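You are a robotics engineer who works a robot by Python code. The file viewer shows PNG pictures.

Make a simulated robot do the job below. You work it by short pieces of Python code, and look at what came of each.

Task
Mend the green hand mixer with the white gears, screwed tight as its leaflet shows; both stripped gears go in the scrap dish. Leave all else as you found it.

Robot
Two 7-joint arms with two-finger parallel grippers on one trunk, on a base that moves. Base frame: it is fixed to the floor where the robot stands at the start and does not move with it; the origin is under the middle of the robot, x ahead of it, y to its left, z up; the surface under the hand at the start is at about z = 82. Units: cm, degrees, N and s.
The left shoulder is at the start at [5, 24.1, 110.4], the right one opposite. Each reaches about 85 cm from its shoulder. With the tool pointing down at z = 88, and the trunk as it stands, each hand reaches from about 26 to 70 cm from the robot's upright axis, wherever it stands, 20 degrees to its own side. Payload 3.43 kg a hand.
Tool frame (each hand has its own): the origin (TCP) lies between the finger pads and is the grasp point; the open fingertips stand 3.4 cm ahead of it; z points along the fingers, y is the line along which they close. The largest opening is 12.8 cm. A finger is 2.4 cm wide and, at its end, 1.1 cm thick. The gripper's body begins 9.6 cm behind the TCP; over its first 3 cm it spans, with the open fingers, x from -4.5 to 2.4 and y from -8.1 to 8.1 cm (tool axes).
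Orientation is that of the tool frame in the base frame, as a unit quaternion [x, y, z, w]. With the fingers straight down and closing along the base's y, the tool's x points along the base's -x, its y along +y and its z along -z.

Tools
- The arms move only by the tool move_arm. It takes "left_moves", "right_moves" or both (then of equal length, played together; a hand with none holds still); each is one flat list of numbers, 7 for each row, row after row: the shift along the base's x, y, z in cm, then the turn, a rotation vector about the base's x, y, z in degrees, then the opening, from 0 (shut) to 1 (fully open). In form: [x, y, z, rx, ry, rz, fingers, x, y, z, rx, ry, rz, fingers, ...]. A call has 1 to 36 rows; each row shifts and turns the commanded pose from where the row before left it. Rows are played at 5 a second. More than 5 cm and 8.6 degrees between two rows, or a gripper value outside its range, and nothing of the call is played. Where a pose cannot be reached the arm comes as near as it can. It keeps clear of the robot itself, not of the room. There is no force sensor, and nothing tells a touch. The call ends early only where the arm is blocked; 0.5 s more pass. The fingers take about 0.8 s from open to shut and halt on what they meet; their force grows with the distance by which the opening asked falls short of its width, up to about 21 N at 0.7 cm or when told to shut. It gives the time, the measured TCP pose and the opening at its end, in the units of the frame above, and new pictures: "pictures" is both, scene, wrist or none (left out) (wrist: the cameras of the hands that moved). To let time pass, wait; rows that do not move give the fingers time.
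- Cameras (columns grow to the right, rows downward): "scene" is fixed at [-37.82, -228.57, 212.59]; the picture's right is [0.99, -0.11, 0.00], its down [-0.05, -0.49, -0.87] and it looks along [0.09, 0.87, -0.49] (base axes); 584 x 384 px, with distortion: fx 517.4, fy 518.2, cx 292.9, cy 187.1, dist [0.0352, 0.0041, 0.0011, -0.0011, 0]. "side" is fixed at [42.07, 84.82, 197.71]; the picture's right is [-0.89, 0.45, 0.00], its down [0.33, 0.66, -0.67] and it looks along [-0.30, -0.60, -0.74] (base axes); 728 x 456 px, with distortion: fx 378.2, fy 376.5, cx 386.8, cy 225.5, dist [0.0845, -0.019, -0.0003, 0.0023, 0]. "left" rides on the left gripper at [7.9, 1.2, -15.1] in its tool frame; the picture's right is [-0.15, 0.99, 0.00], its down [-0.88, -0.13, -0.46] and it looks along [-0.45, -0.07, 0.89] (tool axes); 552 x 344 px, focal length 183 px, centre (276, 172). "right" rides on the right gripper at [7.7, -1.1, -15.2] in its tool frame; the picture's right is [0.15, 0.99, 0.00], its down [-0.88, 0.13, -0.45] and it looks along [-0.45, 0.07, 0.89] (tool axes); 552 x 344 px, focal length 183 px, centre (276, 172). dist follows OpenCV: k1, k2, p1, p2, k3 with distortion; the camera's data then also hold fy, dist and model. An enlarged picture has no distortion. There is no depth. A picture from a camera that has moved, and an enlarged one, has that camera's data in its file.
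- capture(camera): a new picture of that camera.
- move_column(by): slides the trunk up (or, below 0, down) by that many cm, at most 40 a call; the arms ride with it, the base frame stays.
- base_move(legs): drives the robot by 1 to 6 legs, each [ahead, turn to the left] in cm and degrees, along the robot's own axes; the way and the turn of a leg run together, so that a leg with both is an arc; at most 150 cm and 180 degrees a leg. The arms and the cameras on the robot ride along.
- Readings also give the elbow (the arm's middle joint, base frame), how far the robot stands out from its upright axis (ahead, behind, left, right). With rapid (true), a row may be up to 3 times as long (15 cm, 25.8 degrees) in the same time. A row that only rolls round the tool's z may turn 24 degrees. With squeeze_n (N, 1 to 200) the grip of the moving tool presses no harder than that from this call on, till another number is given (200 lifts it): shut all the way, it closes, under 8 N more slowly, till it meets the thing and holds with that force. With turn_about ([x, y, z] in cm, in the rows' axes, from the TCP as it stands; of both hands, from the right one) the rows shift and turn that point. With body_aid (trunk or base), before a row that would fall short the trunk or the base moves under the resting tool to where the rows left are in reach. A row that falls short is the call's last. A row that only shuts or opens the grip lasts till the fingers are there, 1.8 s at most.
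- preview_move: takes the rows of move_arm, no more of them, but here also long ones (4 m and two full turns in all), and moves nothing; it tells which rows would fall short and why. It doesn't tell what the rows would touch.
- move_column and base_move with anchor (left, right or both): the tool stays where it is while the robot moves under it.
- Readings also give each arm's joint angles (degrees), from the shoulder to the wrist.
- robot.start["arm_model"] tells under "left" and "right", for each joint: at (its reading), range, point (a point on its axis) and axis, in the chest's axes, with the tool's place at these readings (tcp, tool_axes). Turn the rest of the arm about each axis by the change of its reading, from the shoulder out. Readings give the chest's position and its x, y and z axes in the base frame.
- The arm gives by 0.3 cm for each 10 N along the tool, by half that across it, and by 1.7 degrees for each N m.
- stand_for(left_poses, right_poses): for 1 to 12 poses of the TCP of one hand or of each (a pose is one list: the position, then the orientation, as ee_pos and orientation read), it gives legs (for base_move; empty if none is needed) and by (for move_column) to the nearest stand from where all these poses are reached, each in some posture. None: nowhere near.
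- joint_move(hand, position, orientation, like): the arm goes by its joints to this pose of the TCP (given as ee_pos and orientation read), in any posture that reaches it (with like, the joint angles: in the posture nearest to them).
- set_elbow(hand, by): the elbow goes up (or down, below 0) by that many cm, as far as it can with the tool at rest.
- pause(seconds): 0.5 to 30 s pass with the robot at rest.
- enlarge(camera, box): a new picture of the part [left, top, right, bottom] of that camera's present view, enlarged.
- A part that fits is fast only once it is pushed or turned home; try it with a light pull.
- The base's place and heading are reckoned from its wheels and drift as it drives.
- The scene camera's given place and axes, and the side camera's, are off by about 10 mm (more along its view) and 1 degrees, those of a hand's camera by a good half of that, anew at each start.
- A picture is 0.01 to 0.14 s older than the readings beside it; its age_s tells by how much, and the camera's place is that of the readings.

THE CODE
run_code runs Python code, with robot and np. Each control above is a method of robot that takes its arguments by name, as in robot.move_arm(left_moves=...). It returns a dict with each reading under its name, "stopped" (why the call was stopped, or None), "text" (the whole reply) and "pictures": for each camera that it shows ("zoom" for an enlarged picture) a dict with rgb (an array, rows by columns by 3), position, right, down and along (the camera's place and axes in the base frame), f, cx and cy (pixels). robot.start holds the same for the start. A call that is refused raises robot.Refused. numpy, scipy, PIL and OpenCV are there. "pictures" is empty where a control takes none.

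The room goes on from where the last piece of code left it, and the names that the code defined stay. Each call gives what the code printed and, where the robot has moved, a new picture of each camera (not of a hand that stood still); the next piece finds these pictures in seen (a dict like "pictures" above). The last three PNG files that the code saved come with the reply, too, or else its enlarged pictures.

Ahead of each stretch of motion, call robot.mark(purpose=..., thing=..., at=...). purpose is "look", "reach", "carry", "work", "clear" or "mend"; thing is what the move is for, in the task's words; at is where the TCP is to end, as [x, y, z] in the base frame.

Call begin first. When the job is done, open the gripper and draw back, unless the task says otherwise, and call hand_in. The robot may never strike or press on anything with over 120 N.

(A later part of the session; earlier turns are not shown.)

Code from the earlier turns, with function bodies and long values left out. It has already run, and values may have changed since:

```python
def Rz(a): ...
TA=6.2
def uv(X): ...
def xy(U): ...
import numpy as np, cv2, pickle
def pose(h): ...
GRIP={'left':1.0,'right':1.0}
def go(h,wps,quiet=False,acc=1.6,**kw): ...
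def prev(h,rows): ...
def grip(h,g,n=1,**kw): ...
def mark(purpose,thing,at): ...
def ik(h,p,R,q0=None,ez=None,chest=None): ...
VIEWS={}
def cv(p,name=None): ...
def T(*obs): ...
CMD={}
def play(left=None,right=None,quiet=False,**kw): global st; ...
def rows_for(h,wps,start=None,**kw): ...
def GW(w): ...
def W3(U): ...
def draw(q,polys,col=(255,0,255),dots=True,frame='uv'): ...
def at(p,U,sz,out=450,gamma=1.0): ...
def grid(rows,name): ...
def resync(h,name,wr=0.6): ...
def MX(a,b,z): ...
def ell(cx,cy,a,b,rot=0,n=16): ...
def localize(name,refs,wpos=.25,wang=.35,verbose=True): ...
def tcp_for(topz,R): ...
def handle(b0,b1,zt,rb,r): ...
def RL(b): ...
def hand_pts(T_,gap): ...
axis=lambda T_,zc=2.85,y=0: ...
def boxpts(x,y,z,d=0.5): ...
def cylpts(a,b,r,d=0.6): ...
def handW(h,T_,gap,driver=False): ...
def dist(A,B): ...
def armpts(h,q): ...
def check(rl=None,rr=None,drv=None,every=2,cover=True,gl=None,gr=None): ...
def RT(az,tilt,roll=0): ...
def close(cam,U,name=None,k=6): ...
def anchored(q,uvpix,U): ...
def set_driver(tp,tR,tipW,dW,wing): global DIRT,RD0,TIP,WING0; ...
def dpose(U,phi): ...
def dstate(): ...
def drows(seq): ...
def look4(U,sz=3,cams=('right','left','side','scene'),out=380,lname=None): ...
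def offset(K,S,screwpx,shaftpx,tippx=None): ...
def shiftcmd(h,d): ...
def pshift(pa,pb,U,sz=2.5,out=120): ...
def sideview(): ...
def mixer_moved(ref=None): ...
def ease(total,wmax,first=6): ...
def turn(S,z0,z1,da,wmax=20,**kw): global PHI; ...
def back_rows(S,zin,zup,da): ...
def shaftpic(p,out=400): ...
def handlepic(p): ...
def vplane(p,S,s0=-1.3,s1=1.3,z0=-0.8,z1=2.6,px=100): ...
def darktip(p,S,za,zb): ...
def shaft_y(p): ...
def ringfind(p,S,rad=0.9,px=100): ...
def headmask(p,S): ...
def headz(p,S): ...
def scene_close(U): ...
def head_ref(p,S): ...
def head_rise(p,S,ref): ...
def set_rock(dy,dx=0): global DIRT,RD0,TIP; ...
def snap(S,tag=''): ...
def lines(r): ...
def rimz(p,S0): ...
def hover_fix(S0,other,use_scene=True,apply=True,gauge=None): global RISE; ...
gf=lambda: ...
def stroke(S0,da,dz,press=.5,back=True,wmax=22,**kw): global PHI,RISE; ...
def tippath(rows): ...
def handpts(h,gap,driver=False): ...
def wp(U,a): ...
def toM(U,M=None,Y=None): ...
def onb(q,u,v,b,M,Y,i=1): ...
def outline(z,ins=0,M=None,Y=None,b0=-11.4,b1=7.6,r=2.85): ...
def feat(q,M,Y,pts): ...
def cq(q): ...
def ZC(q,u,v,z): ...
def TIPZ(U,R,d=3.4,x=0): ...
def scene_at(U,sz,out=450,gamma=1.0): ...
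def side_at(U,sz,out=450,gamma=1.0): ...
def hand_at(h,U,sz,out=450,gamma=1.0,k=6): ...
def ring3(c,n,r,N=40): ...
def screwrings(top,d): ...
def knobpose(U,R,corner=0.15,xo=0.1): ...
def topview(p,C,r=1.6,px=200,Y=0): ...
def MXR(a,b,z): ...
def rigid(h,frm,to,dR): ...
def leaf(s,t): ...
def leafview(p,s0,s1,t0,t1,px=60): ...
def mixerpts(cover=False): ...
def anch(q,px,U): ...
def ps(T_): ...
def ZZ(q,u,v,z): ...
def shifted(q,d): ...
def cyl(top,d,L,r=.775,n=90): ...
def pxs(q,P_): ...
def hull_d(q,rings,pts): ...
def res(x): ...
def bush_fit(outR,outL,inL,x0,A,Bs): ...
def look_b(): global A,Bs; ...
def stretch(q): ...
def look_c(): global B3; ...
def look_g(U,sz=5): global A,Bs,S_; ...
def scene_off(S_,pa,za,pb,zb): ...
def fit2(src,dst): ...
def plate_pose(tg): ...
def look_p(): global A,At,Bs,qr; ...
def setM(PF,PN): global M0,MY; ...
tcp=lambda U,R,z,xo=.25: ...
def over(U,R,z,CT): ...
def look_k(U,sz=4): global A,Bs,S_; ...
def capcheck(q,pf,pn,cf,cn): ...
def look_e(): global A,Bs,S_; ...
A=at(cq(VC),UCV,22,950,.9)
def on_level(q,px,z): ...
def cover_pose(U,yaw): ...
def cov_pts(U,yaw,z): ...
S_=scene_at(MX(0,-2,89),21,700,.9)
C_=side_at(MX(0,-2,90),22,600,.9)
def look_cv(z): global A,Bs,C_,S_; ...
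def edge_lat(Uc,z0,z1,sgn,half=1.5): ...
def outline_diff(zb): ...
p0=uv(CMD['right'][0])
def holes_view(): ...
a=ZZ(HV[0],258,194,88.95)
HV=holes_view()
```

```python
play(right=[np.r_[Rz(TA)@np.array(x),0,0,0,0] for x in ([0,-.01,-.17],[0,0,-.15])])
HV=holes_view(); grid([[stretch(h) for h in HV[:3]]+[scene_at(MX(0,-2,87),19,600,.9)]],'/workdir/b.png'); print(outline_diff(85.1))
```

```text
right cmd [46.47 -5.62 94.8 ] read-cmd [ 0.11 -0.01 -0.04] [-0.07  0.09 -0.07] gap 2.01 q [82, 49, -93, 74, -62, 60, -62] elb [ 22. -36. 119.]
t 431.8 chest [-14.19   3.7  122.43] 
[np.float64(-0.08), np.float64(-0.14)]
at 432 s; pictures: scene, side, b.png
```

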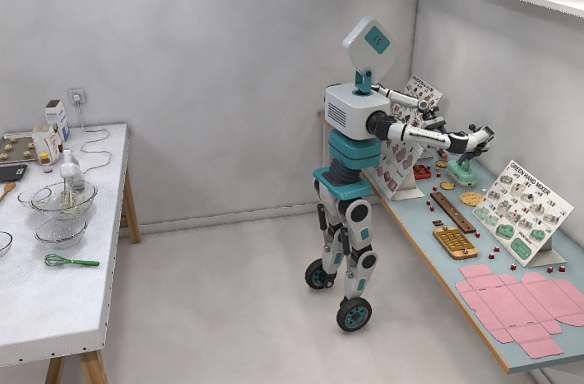

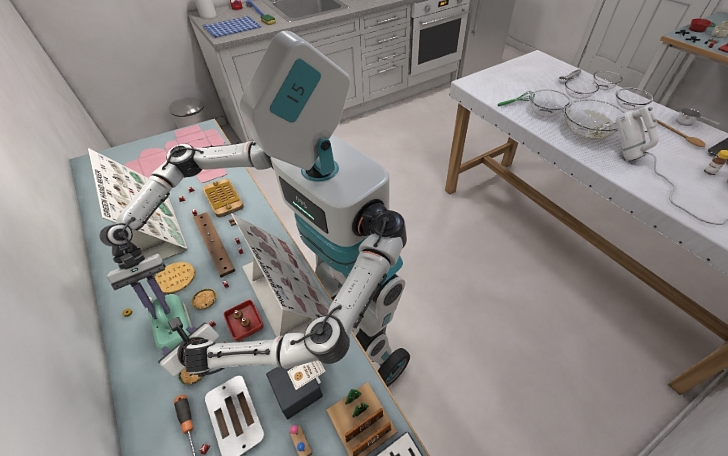

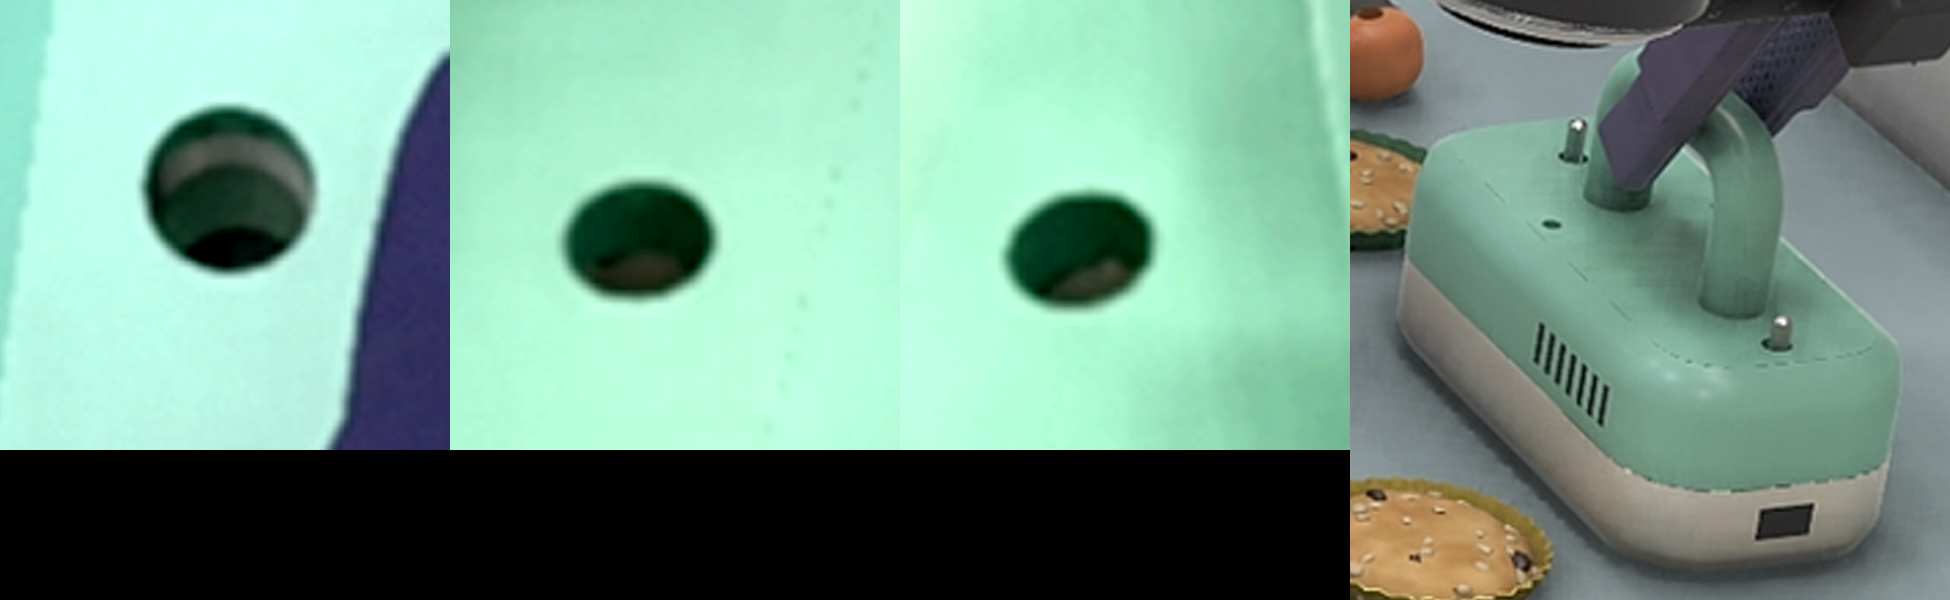

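```python
pc_,Rc_=CMD['right']; COVER_ON=CMD['right']
US2=np.array([26.3,-37.2,83.6])
RS=RT(-85,42)
wps=[dict(p=pc_-4.8*Rc_[:,2],v=2.2,b=1.5),dict(p=xy([38,-17,99]),b=4,g=GW(2.0)),dict(p=xy([27.8,-33,96]),b=3),dict(p=TIPZ(US2+[0,-1,0],RS)-4.5*RS[:,2],R=RS,v=2.4)]
GR0=GRIP['right']; GRIP['right']=GW(4.2)
rr=rows_for('right',wps); GRIP['right']=GR0
# keep the fingers open till they are off the handle
q=check(None,rr,every=1,cover=True); prev('right',rr); print(np.round(q['right']),rr[:,6]*12.8)
```

```text
0 L [43. 11. 96.] R [46. -6. 96.] L-R 10.4 leaflets 10.3 12.5 mixer 5.6 1.0 q7 124 -62
1 L [43. 11. 96.] R [46. -8. 98.] L-R 11.5 leaflets 10.3 12.5 mixer 5.6 1.0 q7 124 -62
2 L [43. 11. 96.] R [45. -9. 99.] L-R 13.3 leaflets 10.3 12.0 mixer 5.6 0.6 q7 124 -62
3 L [43. 11. 96.] R [ 43. -12.  99.] L-R 15.9 leaflets 10.3 11.2 mixer 5.6 2.3 q7 124 -62
4 L [43. 11. 96.] R [ 40. -15.  99.] L-R 18.9 leaflets 10.3 11.2 mixer 5.6 5.6 q7 124 -63
5 L [43. 11. 96.] R [ 37. -18.  99.] L-R 22.1 leaflets 10.3 9.7 mixer 5.6 7.6 q7 124 -66
6 L [43. 11. 96.] R [ 35. -22.  98.] L-R 25.7 leaflets 10.3 8.9 mixer 5.6 9.8 q7 124 -70
7 L [43. 11. 96.] R [ 33. -25.  97.] L-R 29.4 leaflets 10.3 8.4 mixer 5.6 12.6 q7 124 -75
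8 L [43. 11. 96.] R [ 31. -29.  97.] L-R 33.2 leaflets 10.3 9.4 mixer 5.6 16.0 q7 124 -81
9 L [43. 11. 96.] R [ 29. -32.  96.] L-R 36.9 leaflets 10.3 10.6 mixer 5.6 19.4 q7 124 -88
10 L [43. 11. 96.] R [ 28. -34.  95.] L-R 39.5 leaflets 10.3 10.0 mixer 5.6 21.6 q7 124 -94
11 L [43. 11. 96.] R [ 27. -36.  94.] L-R 41.6 leaflets 10.3 9.4 mixer 5.6 23.2 q7 124 -101
12 L [43. 11. 96.] R [ 27. -38.  93.] L-R 43.5 leaflets 10.3 9.0 mixer 5.6 24.8 q7 124 -109
13 L [43. 11. 96.] R [ 27. -40.  91.] L-R 43.5 leaflets 10.3 8.6 mixer 5.6 26.6 q7 124 -116
14 L [43. 11. 96.] R [ 27. -42.  90.] L-R 43.4 leaflets 10.3 8.2 mixer 5.6 28.4 q7 124 -123
15 L [43. 11. 96.] R [ 27. -43.  89.] L-R 43.3 leaflets 10.3 7.9 mixer 5.6 29.3 q7 124 -127
every row is in reach
[  75.   90. -109.   63.  -35.   82. -127.] [4.2 4.2 2.  2.  2.  2.  2.  2.  2.  2.  2.  2.  2.  2.  2.  2. ]
at 432 s; pictures: scene, side
```

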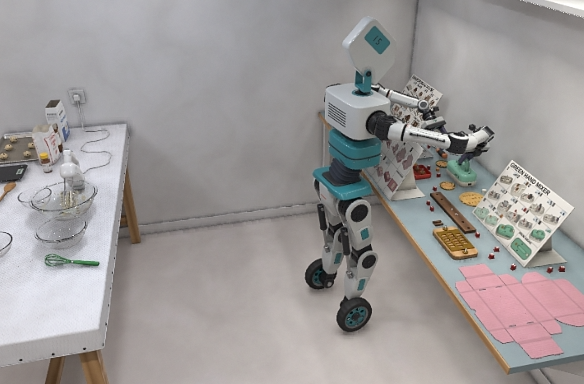

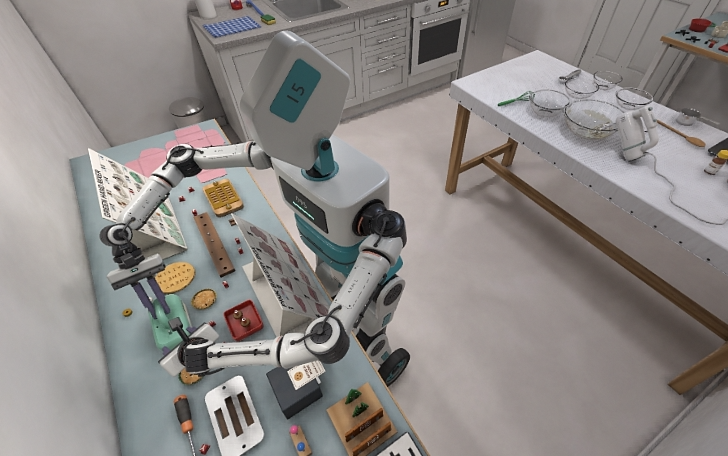

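```python
U=np.array([26.3,-35.5,83.6])
grid([[scene_at(U,7,700,.8),side_at(U,8,700,.8)]],'/workdir/a.png')
print([(k,v.get('cam'),v.get('t')) for k,v in VIEWS.items() if 190<v.get('t',0)<262])
```

```text
[('R18', 'right', 190.6), ('L12', 'left', 190.6), ('L13', 'left', 191.5), ('R19', 'right', 196.0), ('S9', 'side', 196.0), ('L14', 'left', 196.0), ('c0r', 'right', 196.0), ('c0l', 'left', 196.0), ('c1r', 'right', 197.1), ('c2r', 'right', 202.5), ('c3r', 'right', 215.0), ('c4l', 'left', 225.5), ('c4r', 'right', 225.5), ('S10', 'side', 252.1), ('i0l', 'left', 259.9), ('i0s', 'side', 259.9), ('i1l', 'left', 261.7)]
at 432 s; pictures: a.png
```

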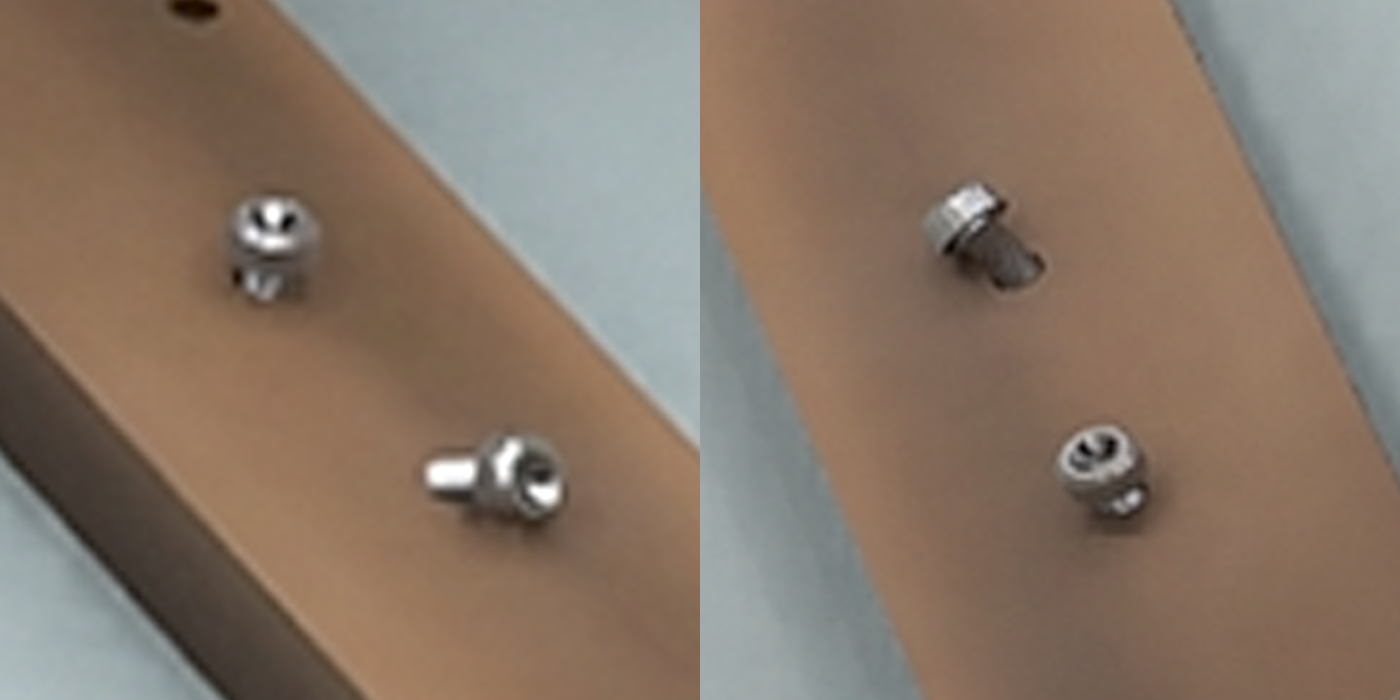

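```python
RS=RT(-80,50)
HEAD=np.array([26.5,-38.05,83.8])
def at_corner(U,R,x=-.88,z=3.25): return xy(U)-R@np.array([x,0,z])
hov=at_corner(HEAD+[0,0,1.8],RS)
for az,t_ in ((-80,50),(-78,52),(-82,48)):
    q,e,el,d=ik('right',at_corner(HEAD,RT(az,t_)),RT(az,t_),None); print(az,t_,np.round(q),round(e,2),np.round(d,1))
wps=[dict(p=pc_-6.2*Rc_[:,2],v=2.4,b=1.0),dict(p=xy([38,-18,100]),b=4),dict(p=xy([29,-34,96]),b=3,g=GW(1.9),R=RT(-84,42)),dict(p=hov+[0,0,2.5],R=RS,v=3.2,b=1),dict(p=hov,v=1.3)]
GR0=GRIP['right']; GRIP['right']=GW(4.2)
rr=rows_for('right',wps); GRIP['right']=GR0
q=check(None,rr,every=1,cover=True); prev('right',np.vstack([rr,[[0,0,-1.8,0,0,0,.1]]])); print(np.round(q['right']),rr[:,6]*12.8)
```

```text
-80 50 [  57.   82.  -98.   56.  -27.   86. -136.] 0.0 55.8
-78 52 [  54.   79.  -95.   51.  -27.   91. -138.] 0.0 56.9
-82 48 [  61.   84. -102.   61.  -27.   82. -133.] 0.0 54.7
0 L [43. 11. 96.] R [46. -6. 96.] L-R 10.3 leaflets 10.3 12.5 mixer 5.6 1.0 q7 124 -62
1 L [43. 11. 96.] R [46. -8. 98.] L-R 11.5 leaflets 10.3 12.5 mixer 5.6 1.0 q7 124 -62
2 L [43. 11. 96.] R [46. -9. 99.] L-R 12.9 leaflets 10.3 12.5 mixer 5.6 2.0 q7 124 -62
3 L [43. 11. 96.] R [ 44. -11. 100.] L-R 15.0 leaflets 10.3 11.6 mixer 5.6 2.2 q7 124 -62
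4 L [43. 11. 96.] R [ 42. -14. 100.] L-R 17.9 leaflets 10.3 11.0 mixer 5.6 4.1 q7 124 -62
5 L [43. 11. 96.] R [ 39. -17. 100.] L-R 20.8 leaflets 10.3 10.1 mixer 5.6 7.6 q7 124 -64
6 L [43. 11. 96.] R [ 37. -20.  99.] L-R 24.0 leaflets 10.3 8.8 mixer 5.6 9.3 q7 124 -70
7 L [43. 11. 96.] R [ 35. -24.  99.] L-R 27.4 leaflets 10.3 7.7 mixer 5.6 11.3 q7 124 -78
8 L [43. 11. 96.] R [ 33. -27.  98.] L-R 30.9 leaflets 10.3 7.2 mixer 5.6 14.0 q7 124 -86
9 L [43. 11. 96.] R [ 31. -30.  97.] L-R 34.6 leaflets 10.3 8.1 mixer 5.6 17.1 q7 124 -95
10 L [43. 11. 96.] R [ 29. -34.  96.] L-R 38.0 leaflets 10.3 8.7 mixer 5.6 20.2 q7 124 -103
11 L [43. 11. 96.] R [ 28. -36.  94.] L-R 40.7 leaflets 10.3 8.5 mixer 5.6 22.5 q7 124 -113
12 L [43. 11. 96.] R [ 27. -38.  92.] L-R 43.1 leaflets 10.3 7.8 mixer 5.6 24.5 q7 124 -123
13 L [43. 11. 96.] R [ 27. -40.  91.] L-R 43.0 leaflets 10.3 7.2 mixer 5.6 25.9 q7 124 -130
14 L [43. 11. 96.] R [ 27. -40.  89.] L-R 42.9 leaflets 10.3 6.6 mixer 5.6 26.1 q7 124 -132
15 L [43. 11. 96.] R [ 27. -40.  88.] L-R 42.8 leaflets 10.3 6.1 mixer 5.6 26.1 q7 124 -134
every row is in reach
[  68.   84. -108.   59.  -27.   87. -134.] [4.2 4.2 4.2 4.2 4.2 1.9 1.9 1.9 1.9 1.9 1.9 1.9 1.9 1.9 1.9 1.9]
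at 432 s; pictures: scene, side
```

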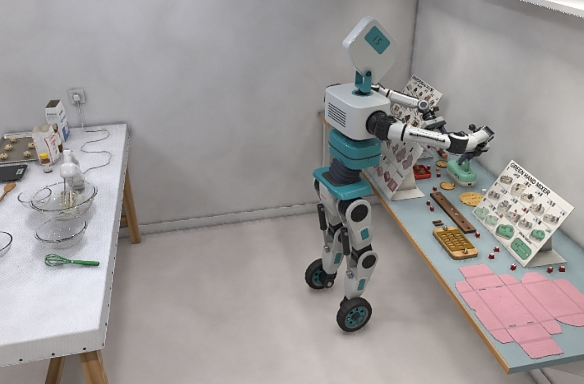

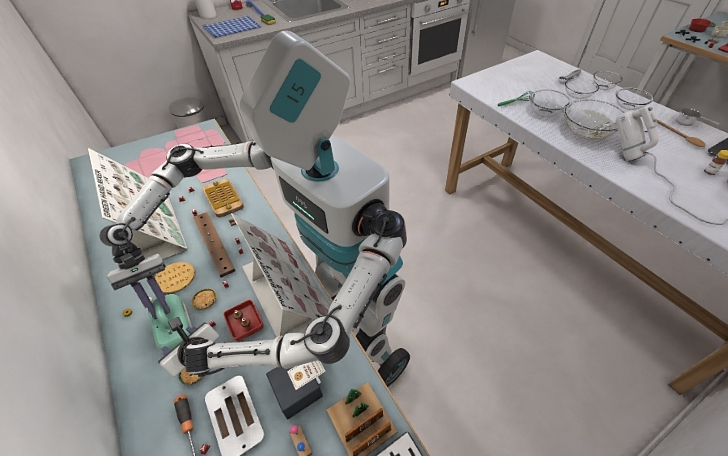

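```python
mark('clear','green cover',pc_-6.2*Rc_[:,2])
grip('right',GW(4.2),quiet=True)
mark('reach','first screw in the rack',at_corner(HEAD,RS))
play(right=rr)
def look_s(U,sz=4):
    global A,S_,C_
    A=at(cq(close('right',U,None,6)),U,sz,650,.8); S_=scene_at(U+[0,0,.5],sz+1,600,.8); C_=side_at(U+[0,0,.5],sz+2,600,.8)
    grid([[A,S_,C_]],'/workdir/a.png')
look_s(HEAD+[0,.5,0],5)
HV=[at(cq(close('left',MX(0,0,88.9),None,6)),MX(0,0,88.9),9,700,.7),scene_at(MX(0,-2,87),19,700,.9)]; grid([HV],'/workdir/b.png')
```

```text
right cmd [ 26.83 -39.94  88.36] read-cmd [ 0.23 -0.02 -0.05] [ 0.06 -0.28  0.18] gap 1.91 q [65, 84, -104, 58, -27, 87, -134] elb [  7. -48. 120.]
t 436.2 chest [-14.14   3.66 122.4 ]
at 436 s; pictures: scene, right, side, a.png, b.png
```

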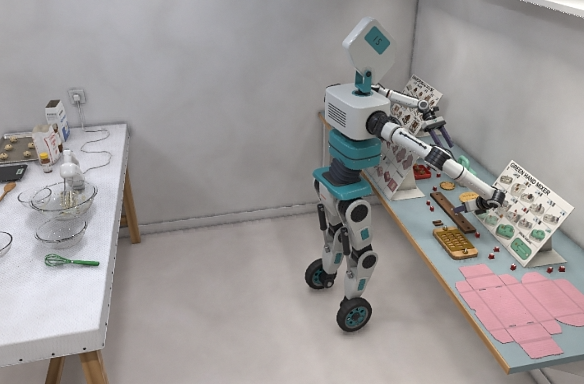

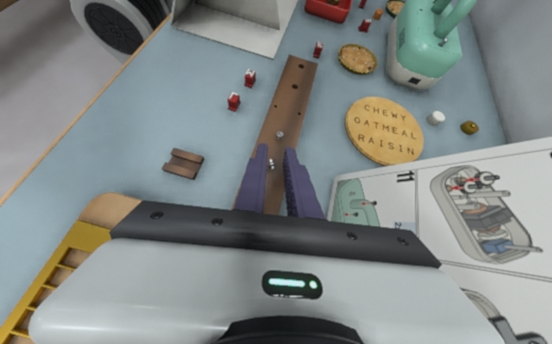

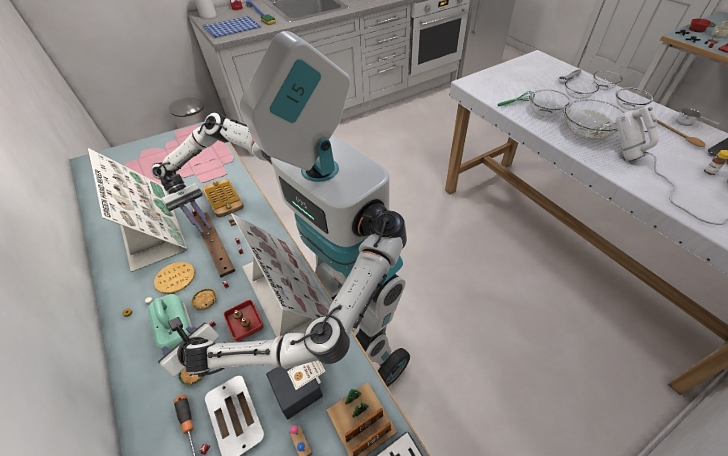

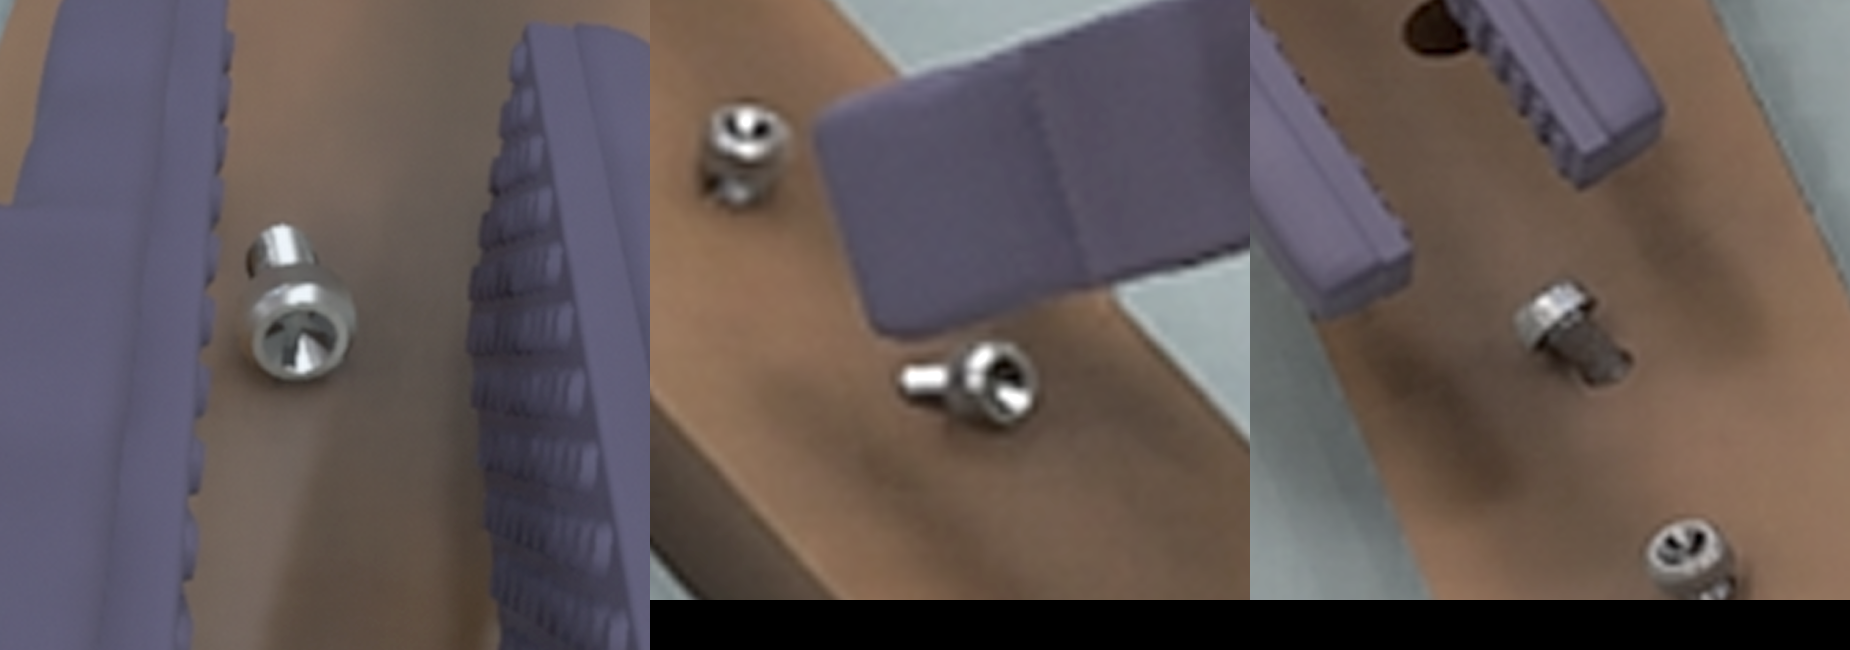

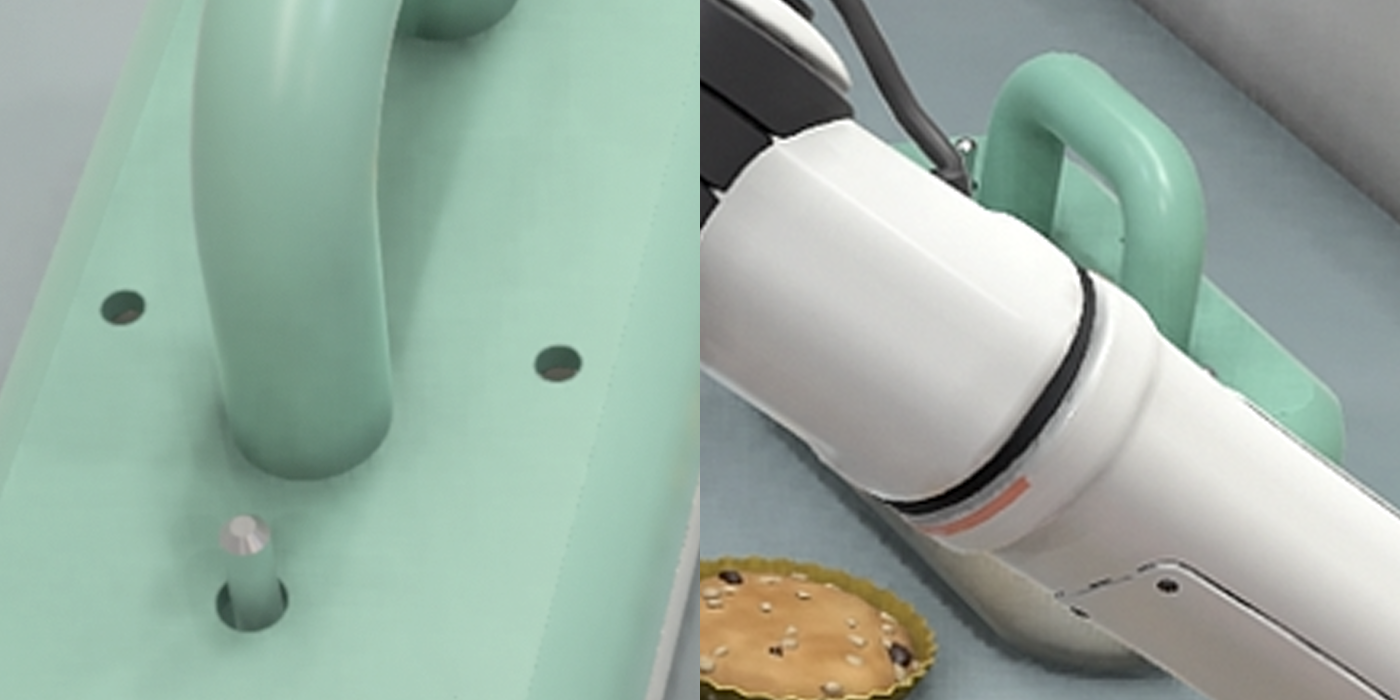

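```python
UM=np.array([26.3,-35.6,83.7])
qr=close('right',UM,None,6); qs=scene_close(UM); qd=close('side',UM)
U1=np.array([26.3,-37.8,83.7]); U0=np.array([26.2,-33.1,84.0])
F1=[at(cq(qr),U1,2.6,520,.7),at(qs,U1,2.6,520,.7),at(qd,U1,2.6,520,.7)]
F0_=[at(cq(qr),U0,2.6,520,.7),at(qs,U0,2.6,520,.7),at(qd,U0,2.6,520,.7)]
grid([F1,F0_],'/workdir/a.png')
```

```text
at 436 s; pictures: a.png
```

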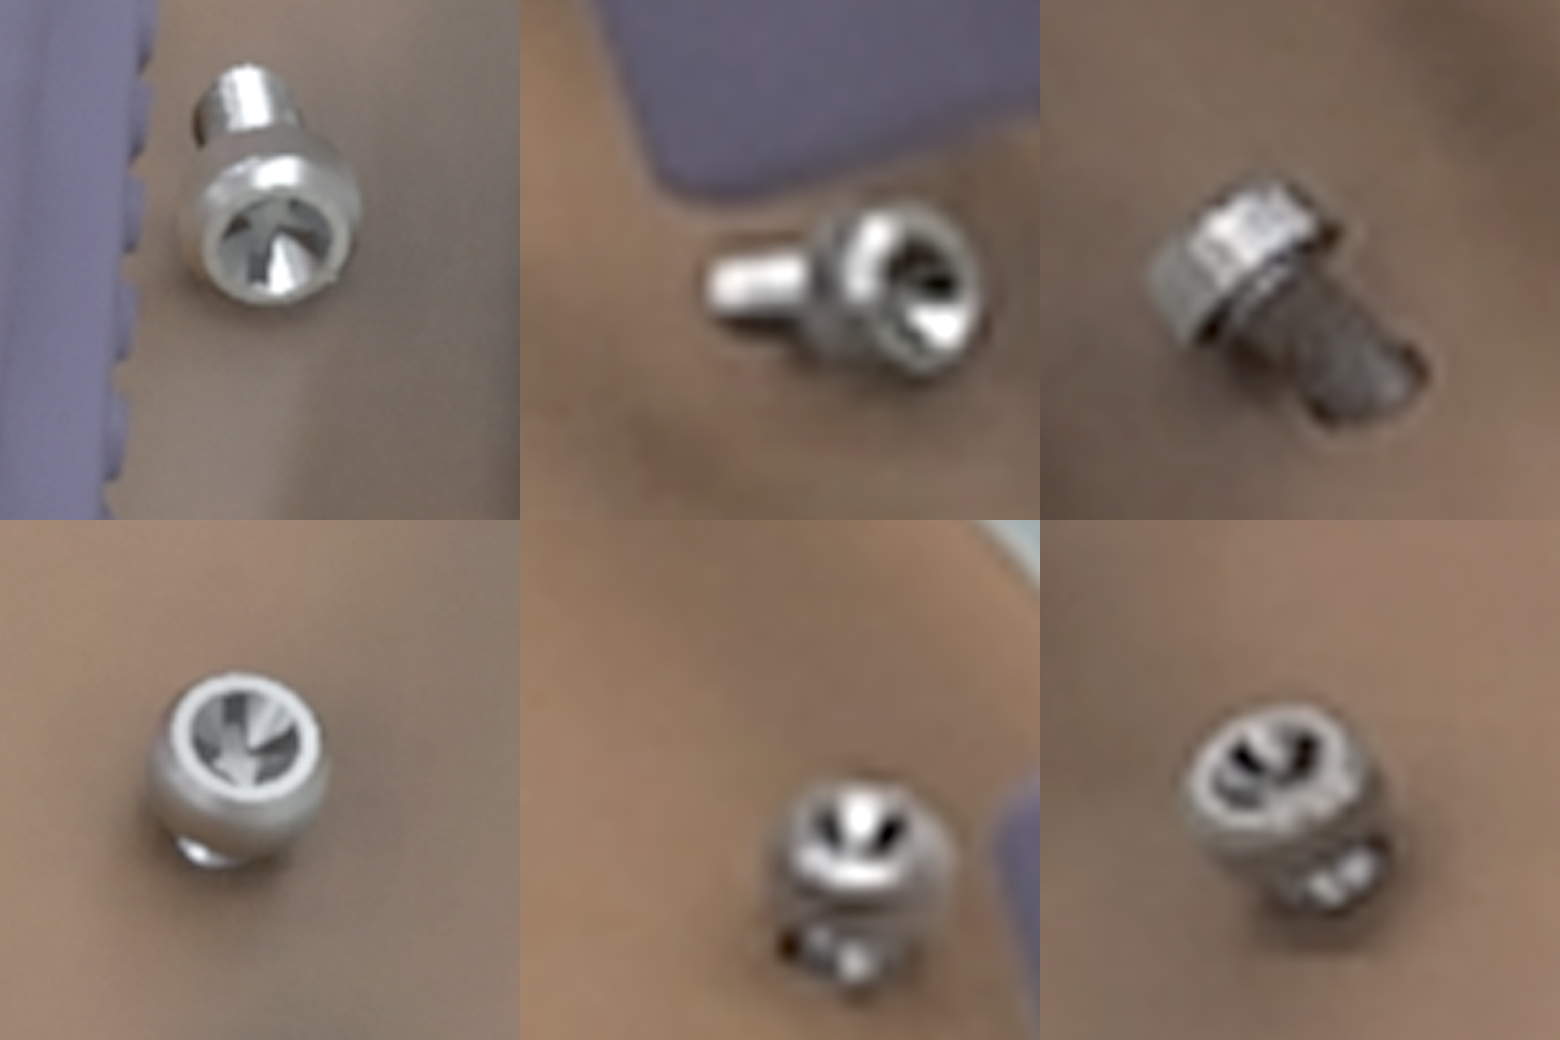

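```python
zU=84.25
UP0=ZZ(F0_[0],246,216,zU); print('upright top',UP0,'shank at rack',ZZ(F0_[0],226,300,83.36))
def like(q,q0,q0a): r=dict(cv(q)); r['position']=cv(q)['position']+(q0a['position']-cv(q0)['position']); r['cal']=True; return r
sa=like(F1[1],F0_[1],anch(F0_[1],(341,308),UP0)); da=like(F1[2],F0_[2],anch(F0_[2],(230,244),UP0))
top=T((F1[0],276,246),(sa,406,287)); tip=T((F1[0],247,100),(sa,203,290),(da,325,375)); print(top,tip)
ax=top[0]-tip[0]; print('len',np.linalg.norm(ax),'tilt',np.degrees(np.arccos(ax[2]/np.linalg.norm(ax))),'az',np.degrees(np.arctan2(ax[1],ax[0])))
print('rack hole',ZZ(F1[0],247,125,83.36),ZZ(da,325,378,83.36))
def screw_rings(top,ax,Ls=1.0):
    ax=np.array(ax)/np.linalg.norm(ax); e1=np.cross(ax,[1,0,0]); e1/=np.linalg.norm(e1); e2=np.cross(ax,e1); t=np.linspace(0,2*np.pi,50,endpoint=False); rg=np.outer(np.cos(t),e1)+np.outer(np.sin(t),e2)
    return [top+.37*rg,top-.1*ax+.45*rg,top-.4*ax+.45*rg,top-(.4+Ls)*ax+.22*rg]
L_=np.linalg.norm(ax)
grid([[draw(q,screw_rings(top[0],ax,L_-.4)) for q in (F1[0],sa,da)]],'/workdir/a.png')
```

```text
upright top [ 26.08 -33.05  84.25] shank at rack [ 26.08 -32.96  83.36]
(array([ 26.38, -37.93,  84.17]), [0.017, 0.017]) (array([ 25.99, -36.92,  83.6 ]), [0.008, 0.07, 0.064])
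len 1.2195186475634299 tilt 62.11501550536785 az -68.9301652475956
rack hole [ 26.03 -36.94  83.36] [ 26.06 -37.21  83.36]
at 436 s; pictures: a.png
```

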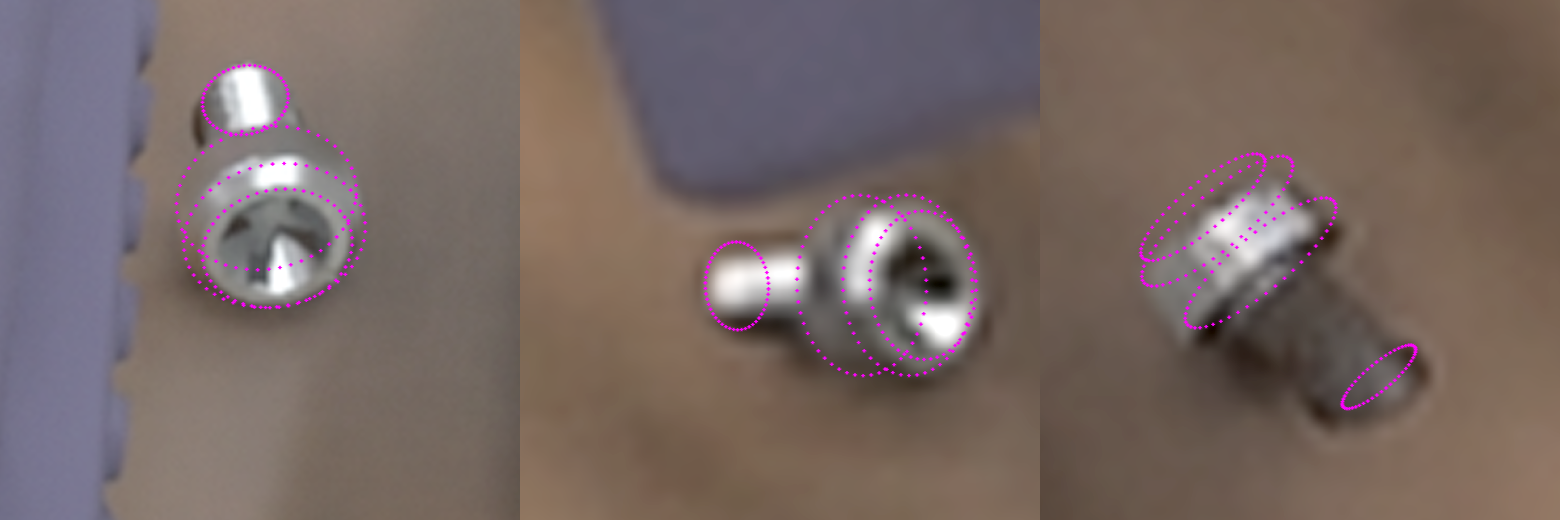

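```python
zU=84.05
UP0=ZZ(F0_[0],246,216,zU)
sa=like(F1[1],F0_[1],anch(F0_[1],(341,308),UP0)); top=T((F1[0],276,246),(sa,406,287))[0]; ax/=np.linalg.norm(ax)
HEAD=top-.24*ax; print('upright',UP0,'top',top,'head',HEAD)
RS=RT(-74,54)
tg=at_corner(HEAD,RS,-.89,3.26); q,e,el,d=ik('right',tg,RS,None); print(np.round(q),e,d)
rr=rows_for('right',[dict(p=tg+[0,0,1.0],R=RS,v=.8,w=3,b=.3),dict(p=tg+[0,0,.35],v=.5)]); check(None,rr,every=9); prev('right',np.vstack([rr,[[0,0,-.4,0,0,0,.1]]]))
play(right=rr)
look_s(HEAD,3.2)
```

```text
upright [ 26.07 -32.91  84.05] top [ 26.36 -37.83  83.99] head [ 26.29 -37.64  83.88]
[  60.   75. -105.   46.  -24.   95. -142.] 0.0 57.7
0 L [43. 11. 96.] R [ 27. -40.  88.] L-R 42.7 leaflets 10.3 5.7 mixer 5.6 26.0 q7 124 -135
4 L [43. 11. 96.] R [ 27. -40.  87.] L-R 42.1 leaflets 10.3 4.3 mixer 5.6 25.9 q7 124 -142
every row is in reach
right cmd [ 26.87 -39.67  86.86] read-cmd [0.09 0.06 0.13] [-0.34 -0.05  0.12] gap 1.91 q [63, 76, -108, 47, -23, 95, -142] elb [ 10. -46. 118.]
t 437.5 chest [-14.17   3.82 122.5 ]
at 437 s; pictures: scene, right, side, a.png
```

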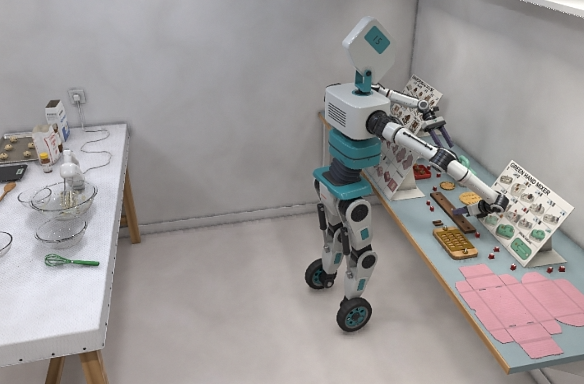

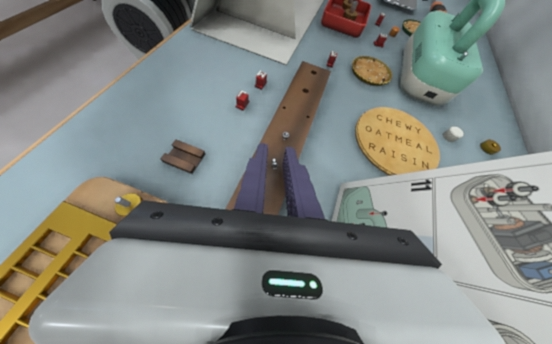

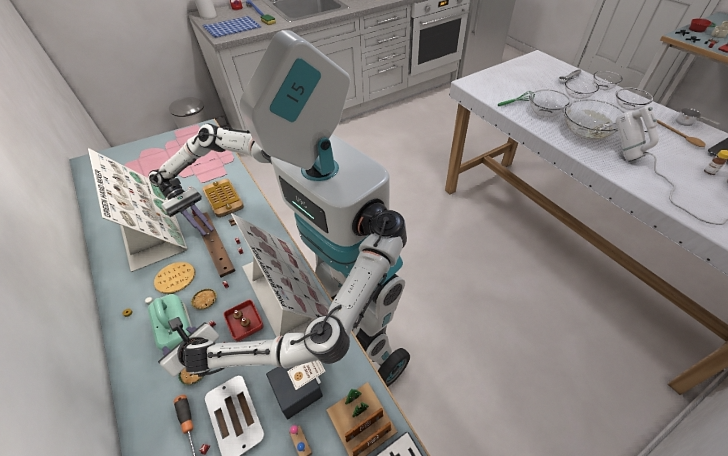

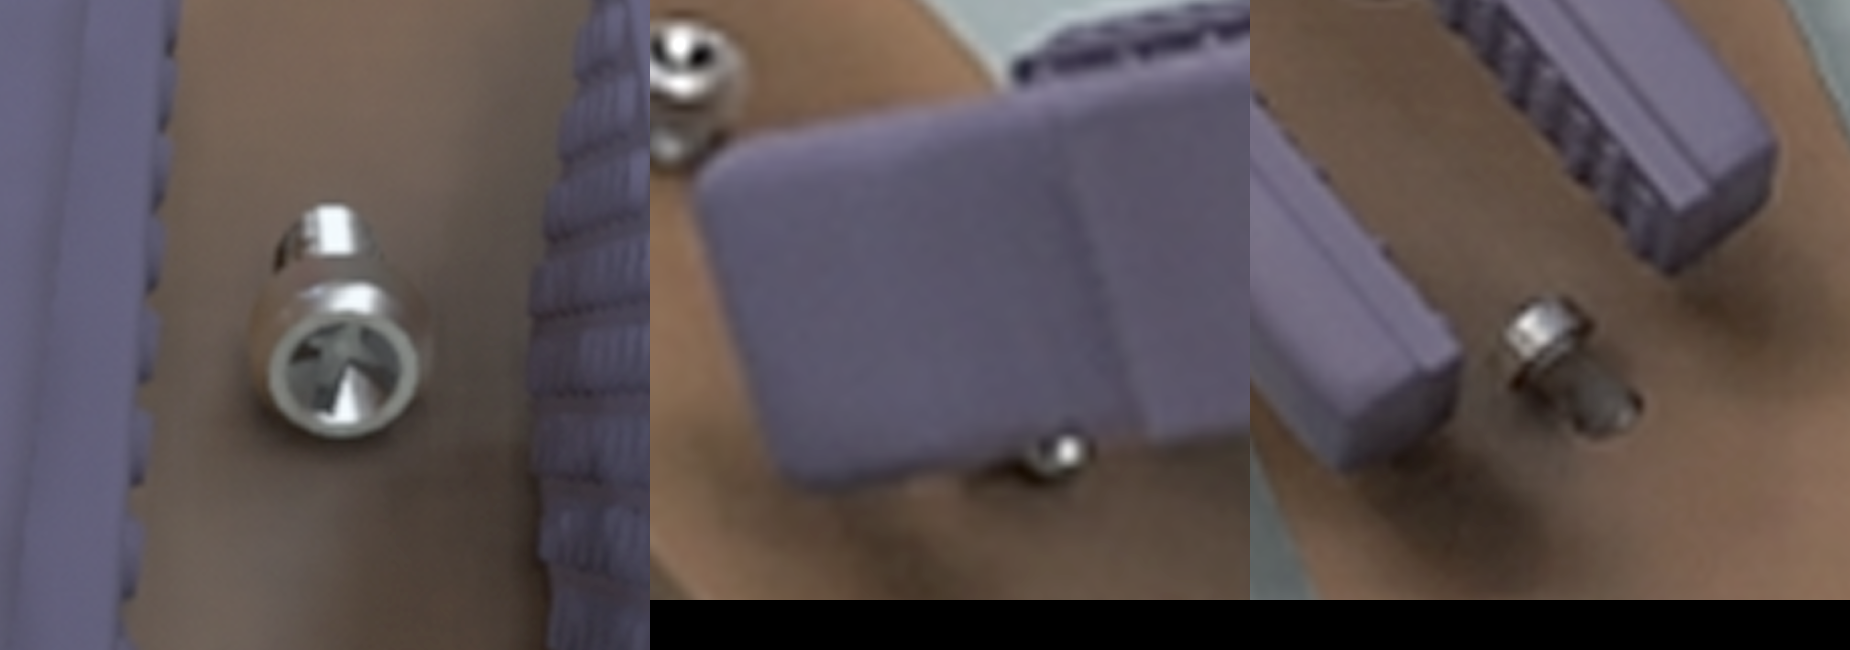

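```python
pT,RT_=CMD['right']; dzr=pose('right')[0][2]-pT[2]
top=ZZ(A,344,376,83.94-dzr); HEAD=top-.24*ax; print(HEAD,'in tool',RT_.T@(xy(HEAD)-pT))
tg=at_corner(HEAD,RS,-.86,3.22); print('move',Rz(-TA)@(tg-pT))
go('right',[dict(p=tg,v=.2)])
look_s(HEAD,3.2)
```

```text
[ 26.39 -37.63  83.7 ] in tool [-1.33  0.1   3.55]
move [ 0.1   0.02 -0.57]
right cmd [ 26.97 -39.65  86.29] read-cmd [0.05 0.04 0.36] [-0.26 -0.12  0.08] gap 1.92 q [62, 74, -108, 45, -22, 95, -143] elb [ 10. -46. 117.]
t 438.2 chest [-14.21   3.85 122.51]
at 438 s; pictures: scene, right, side, a.png
```

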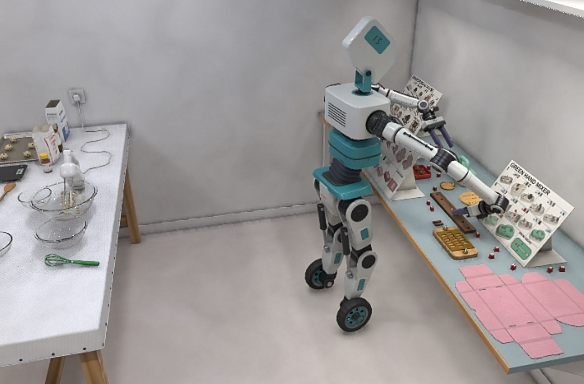

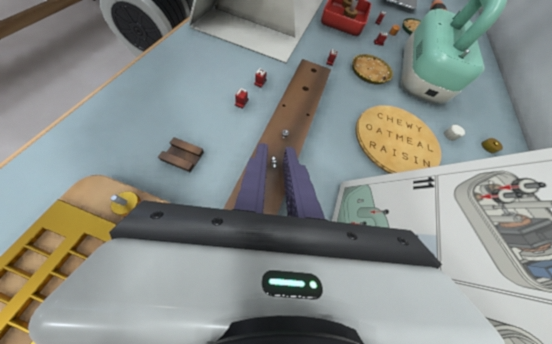

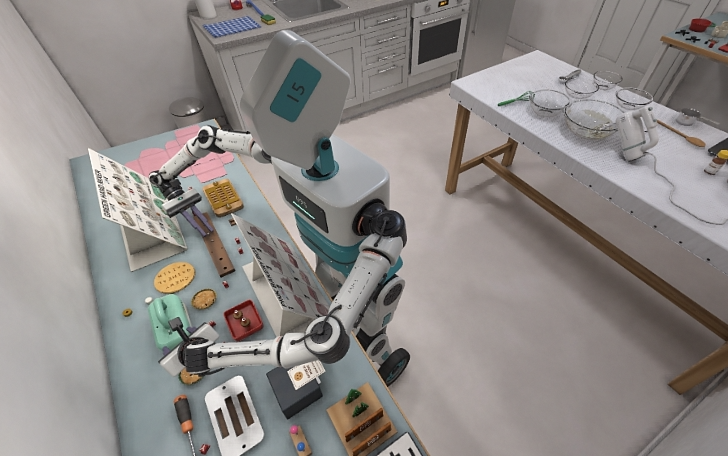

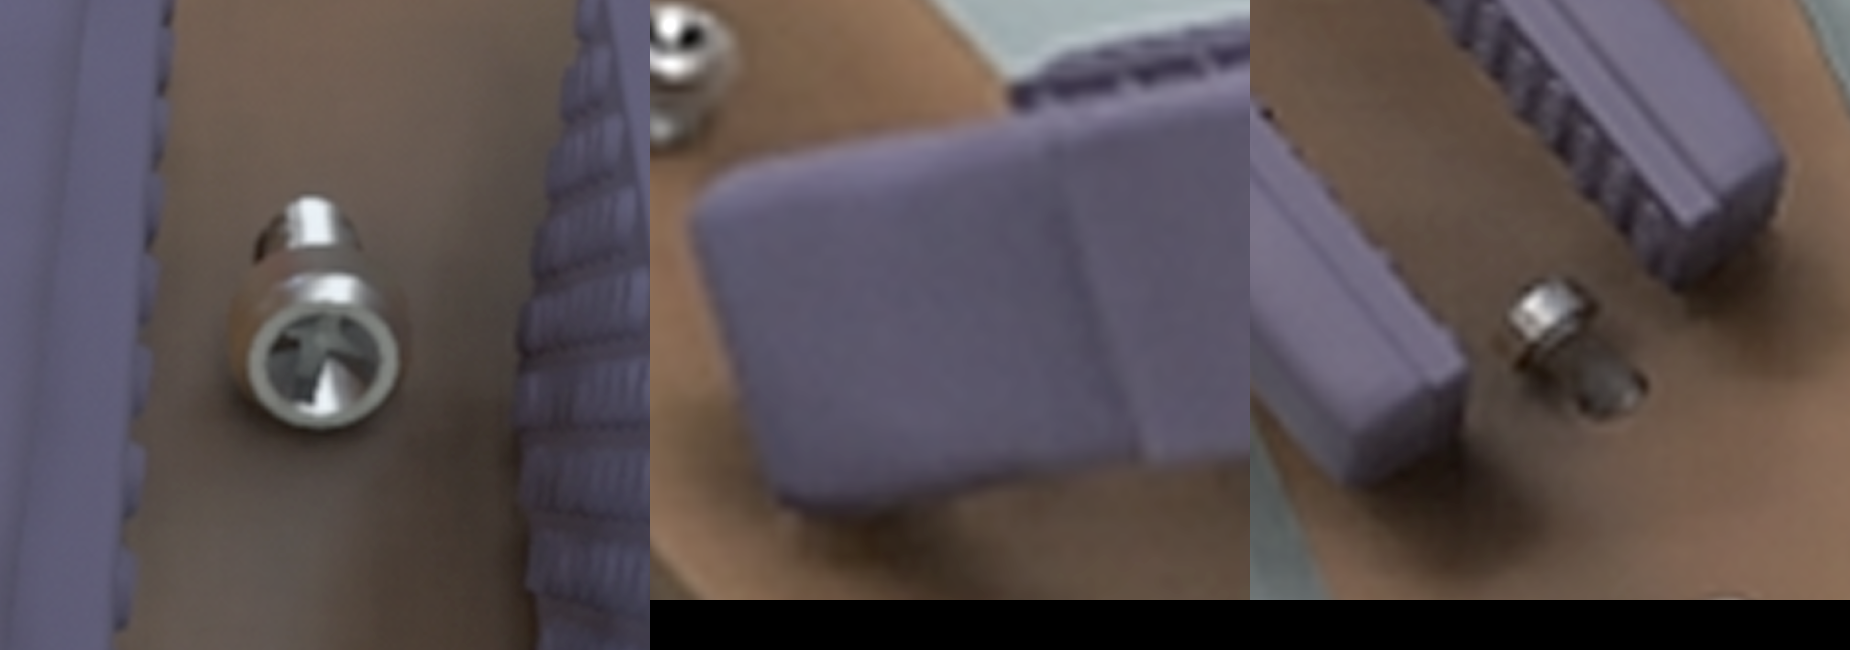

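```python
pT,RT_=CMD['right']; dzr=pose('right')[0][2]-pT[2]
for zr_ in (83.94,84.15):
    top=ZZ(A,324,367,zr_-dzr); print('head in tool',(RT_.T@(xy(top-.24*ax)-pT)).round(2))
play(right=[np.r_[0,0,.29,0,0,0,GRIP['right']]])
grip('right',0,squeeze_n=10)
look_s(HEAD,3.2)
```

```text
head in tool [-1.02  0.01  3.39]
head in tool [-0.92 -0.01  3.18]
right cmd [ 26.97 -39.65  86.58] read-cmd [0.06 0.03 0.06] [-0.02 -0.06 -0.18] gap 1.91 q [62, 74, -108, 45, -22, 95, -143] elb [ 10. -46. 117.]
t 438.6 chest [-14.17   3.82 122.5 ] 
right cmd [ 26.97 -39.65  86.58] read-cmd [0.05 0.02 0.08] [-0.09 -0.07  0.01] gap 0.83 q [62, 74, -108, 45, -22, 95, -143] elb [ 10. -46. 117.]
t 439.8 chest [-14.17   3.82 122.5 ]
at 440 s; pictures: scene, right, side, a.png
```

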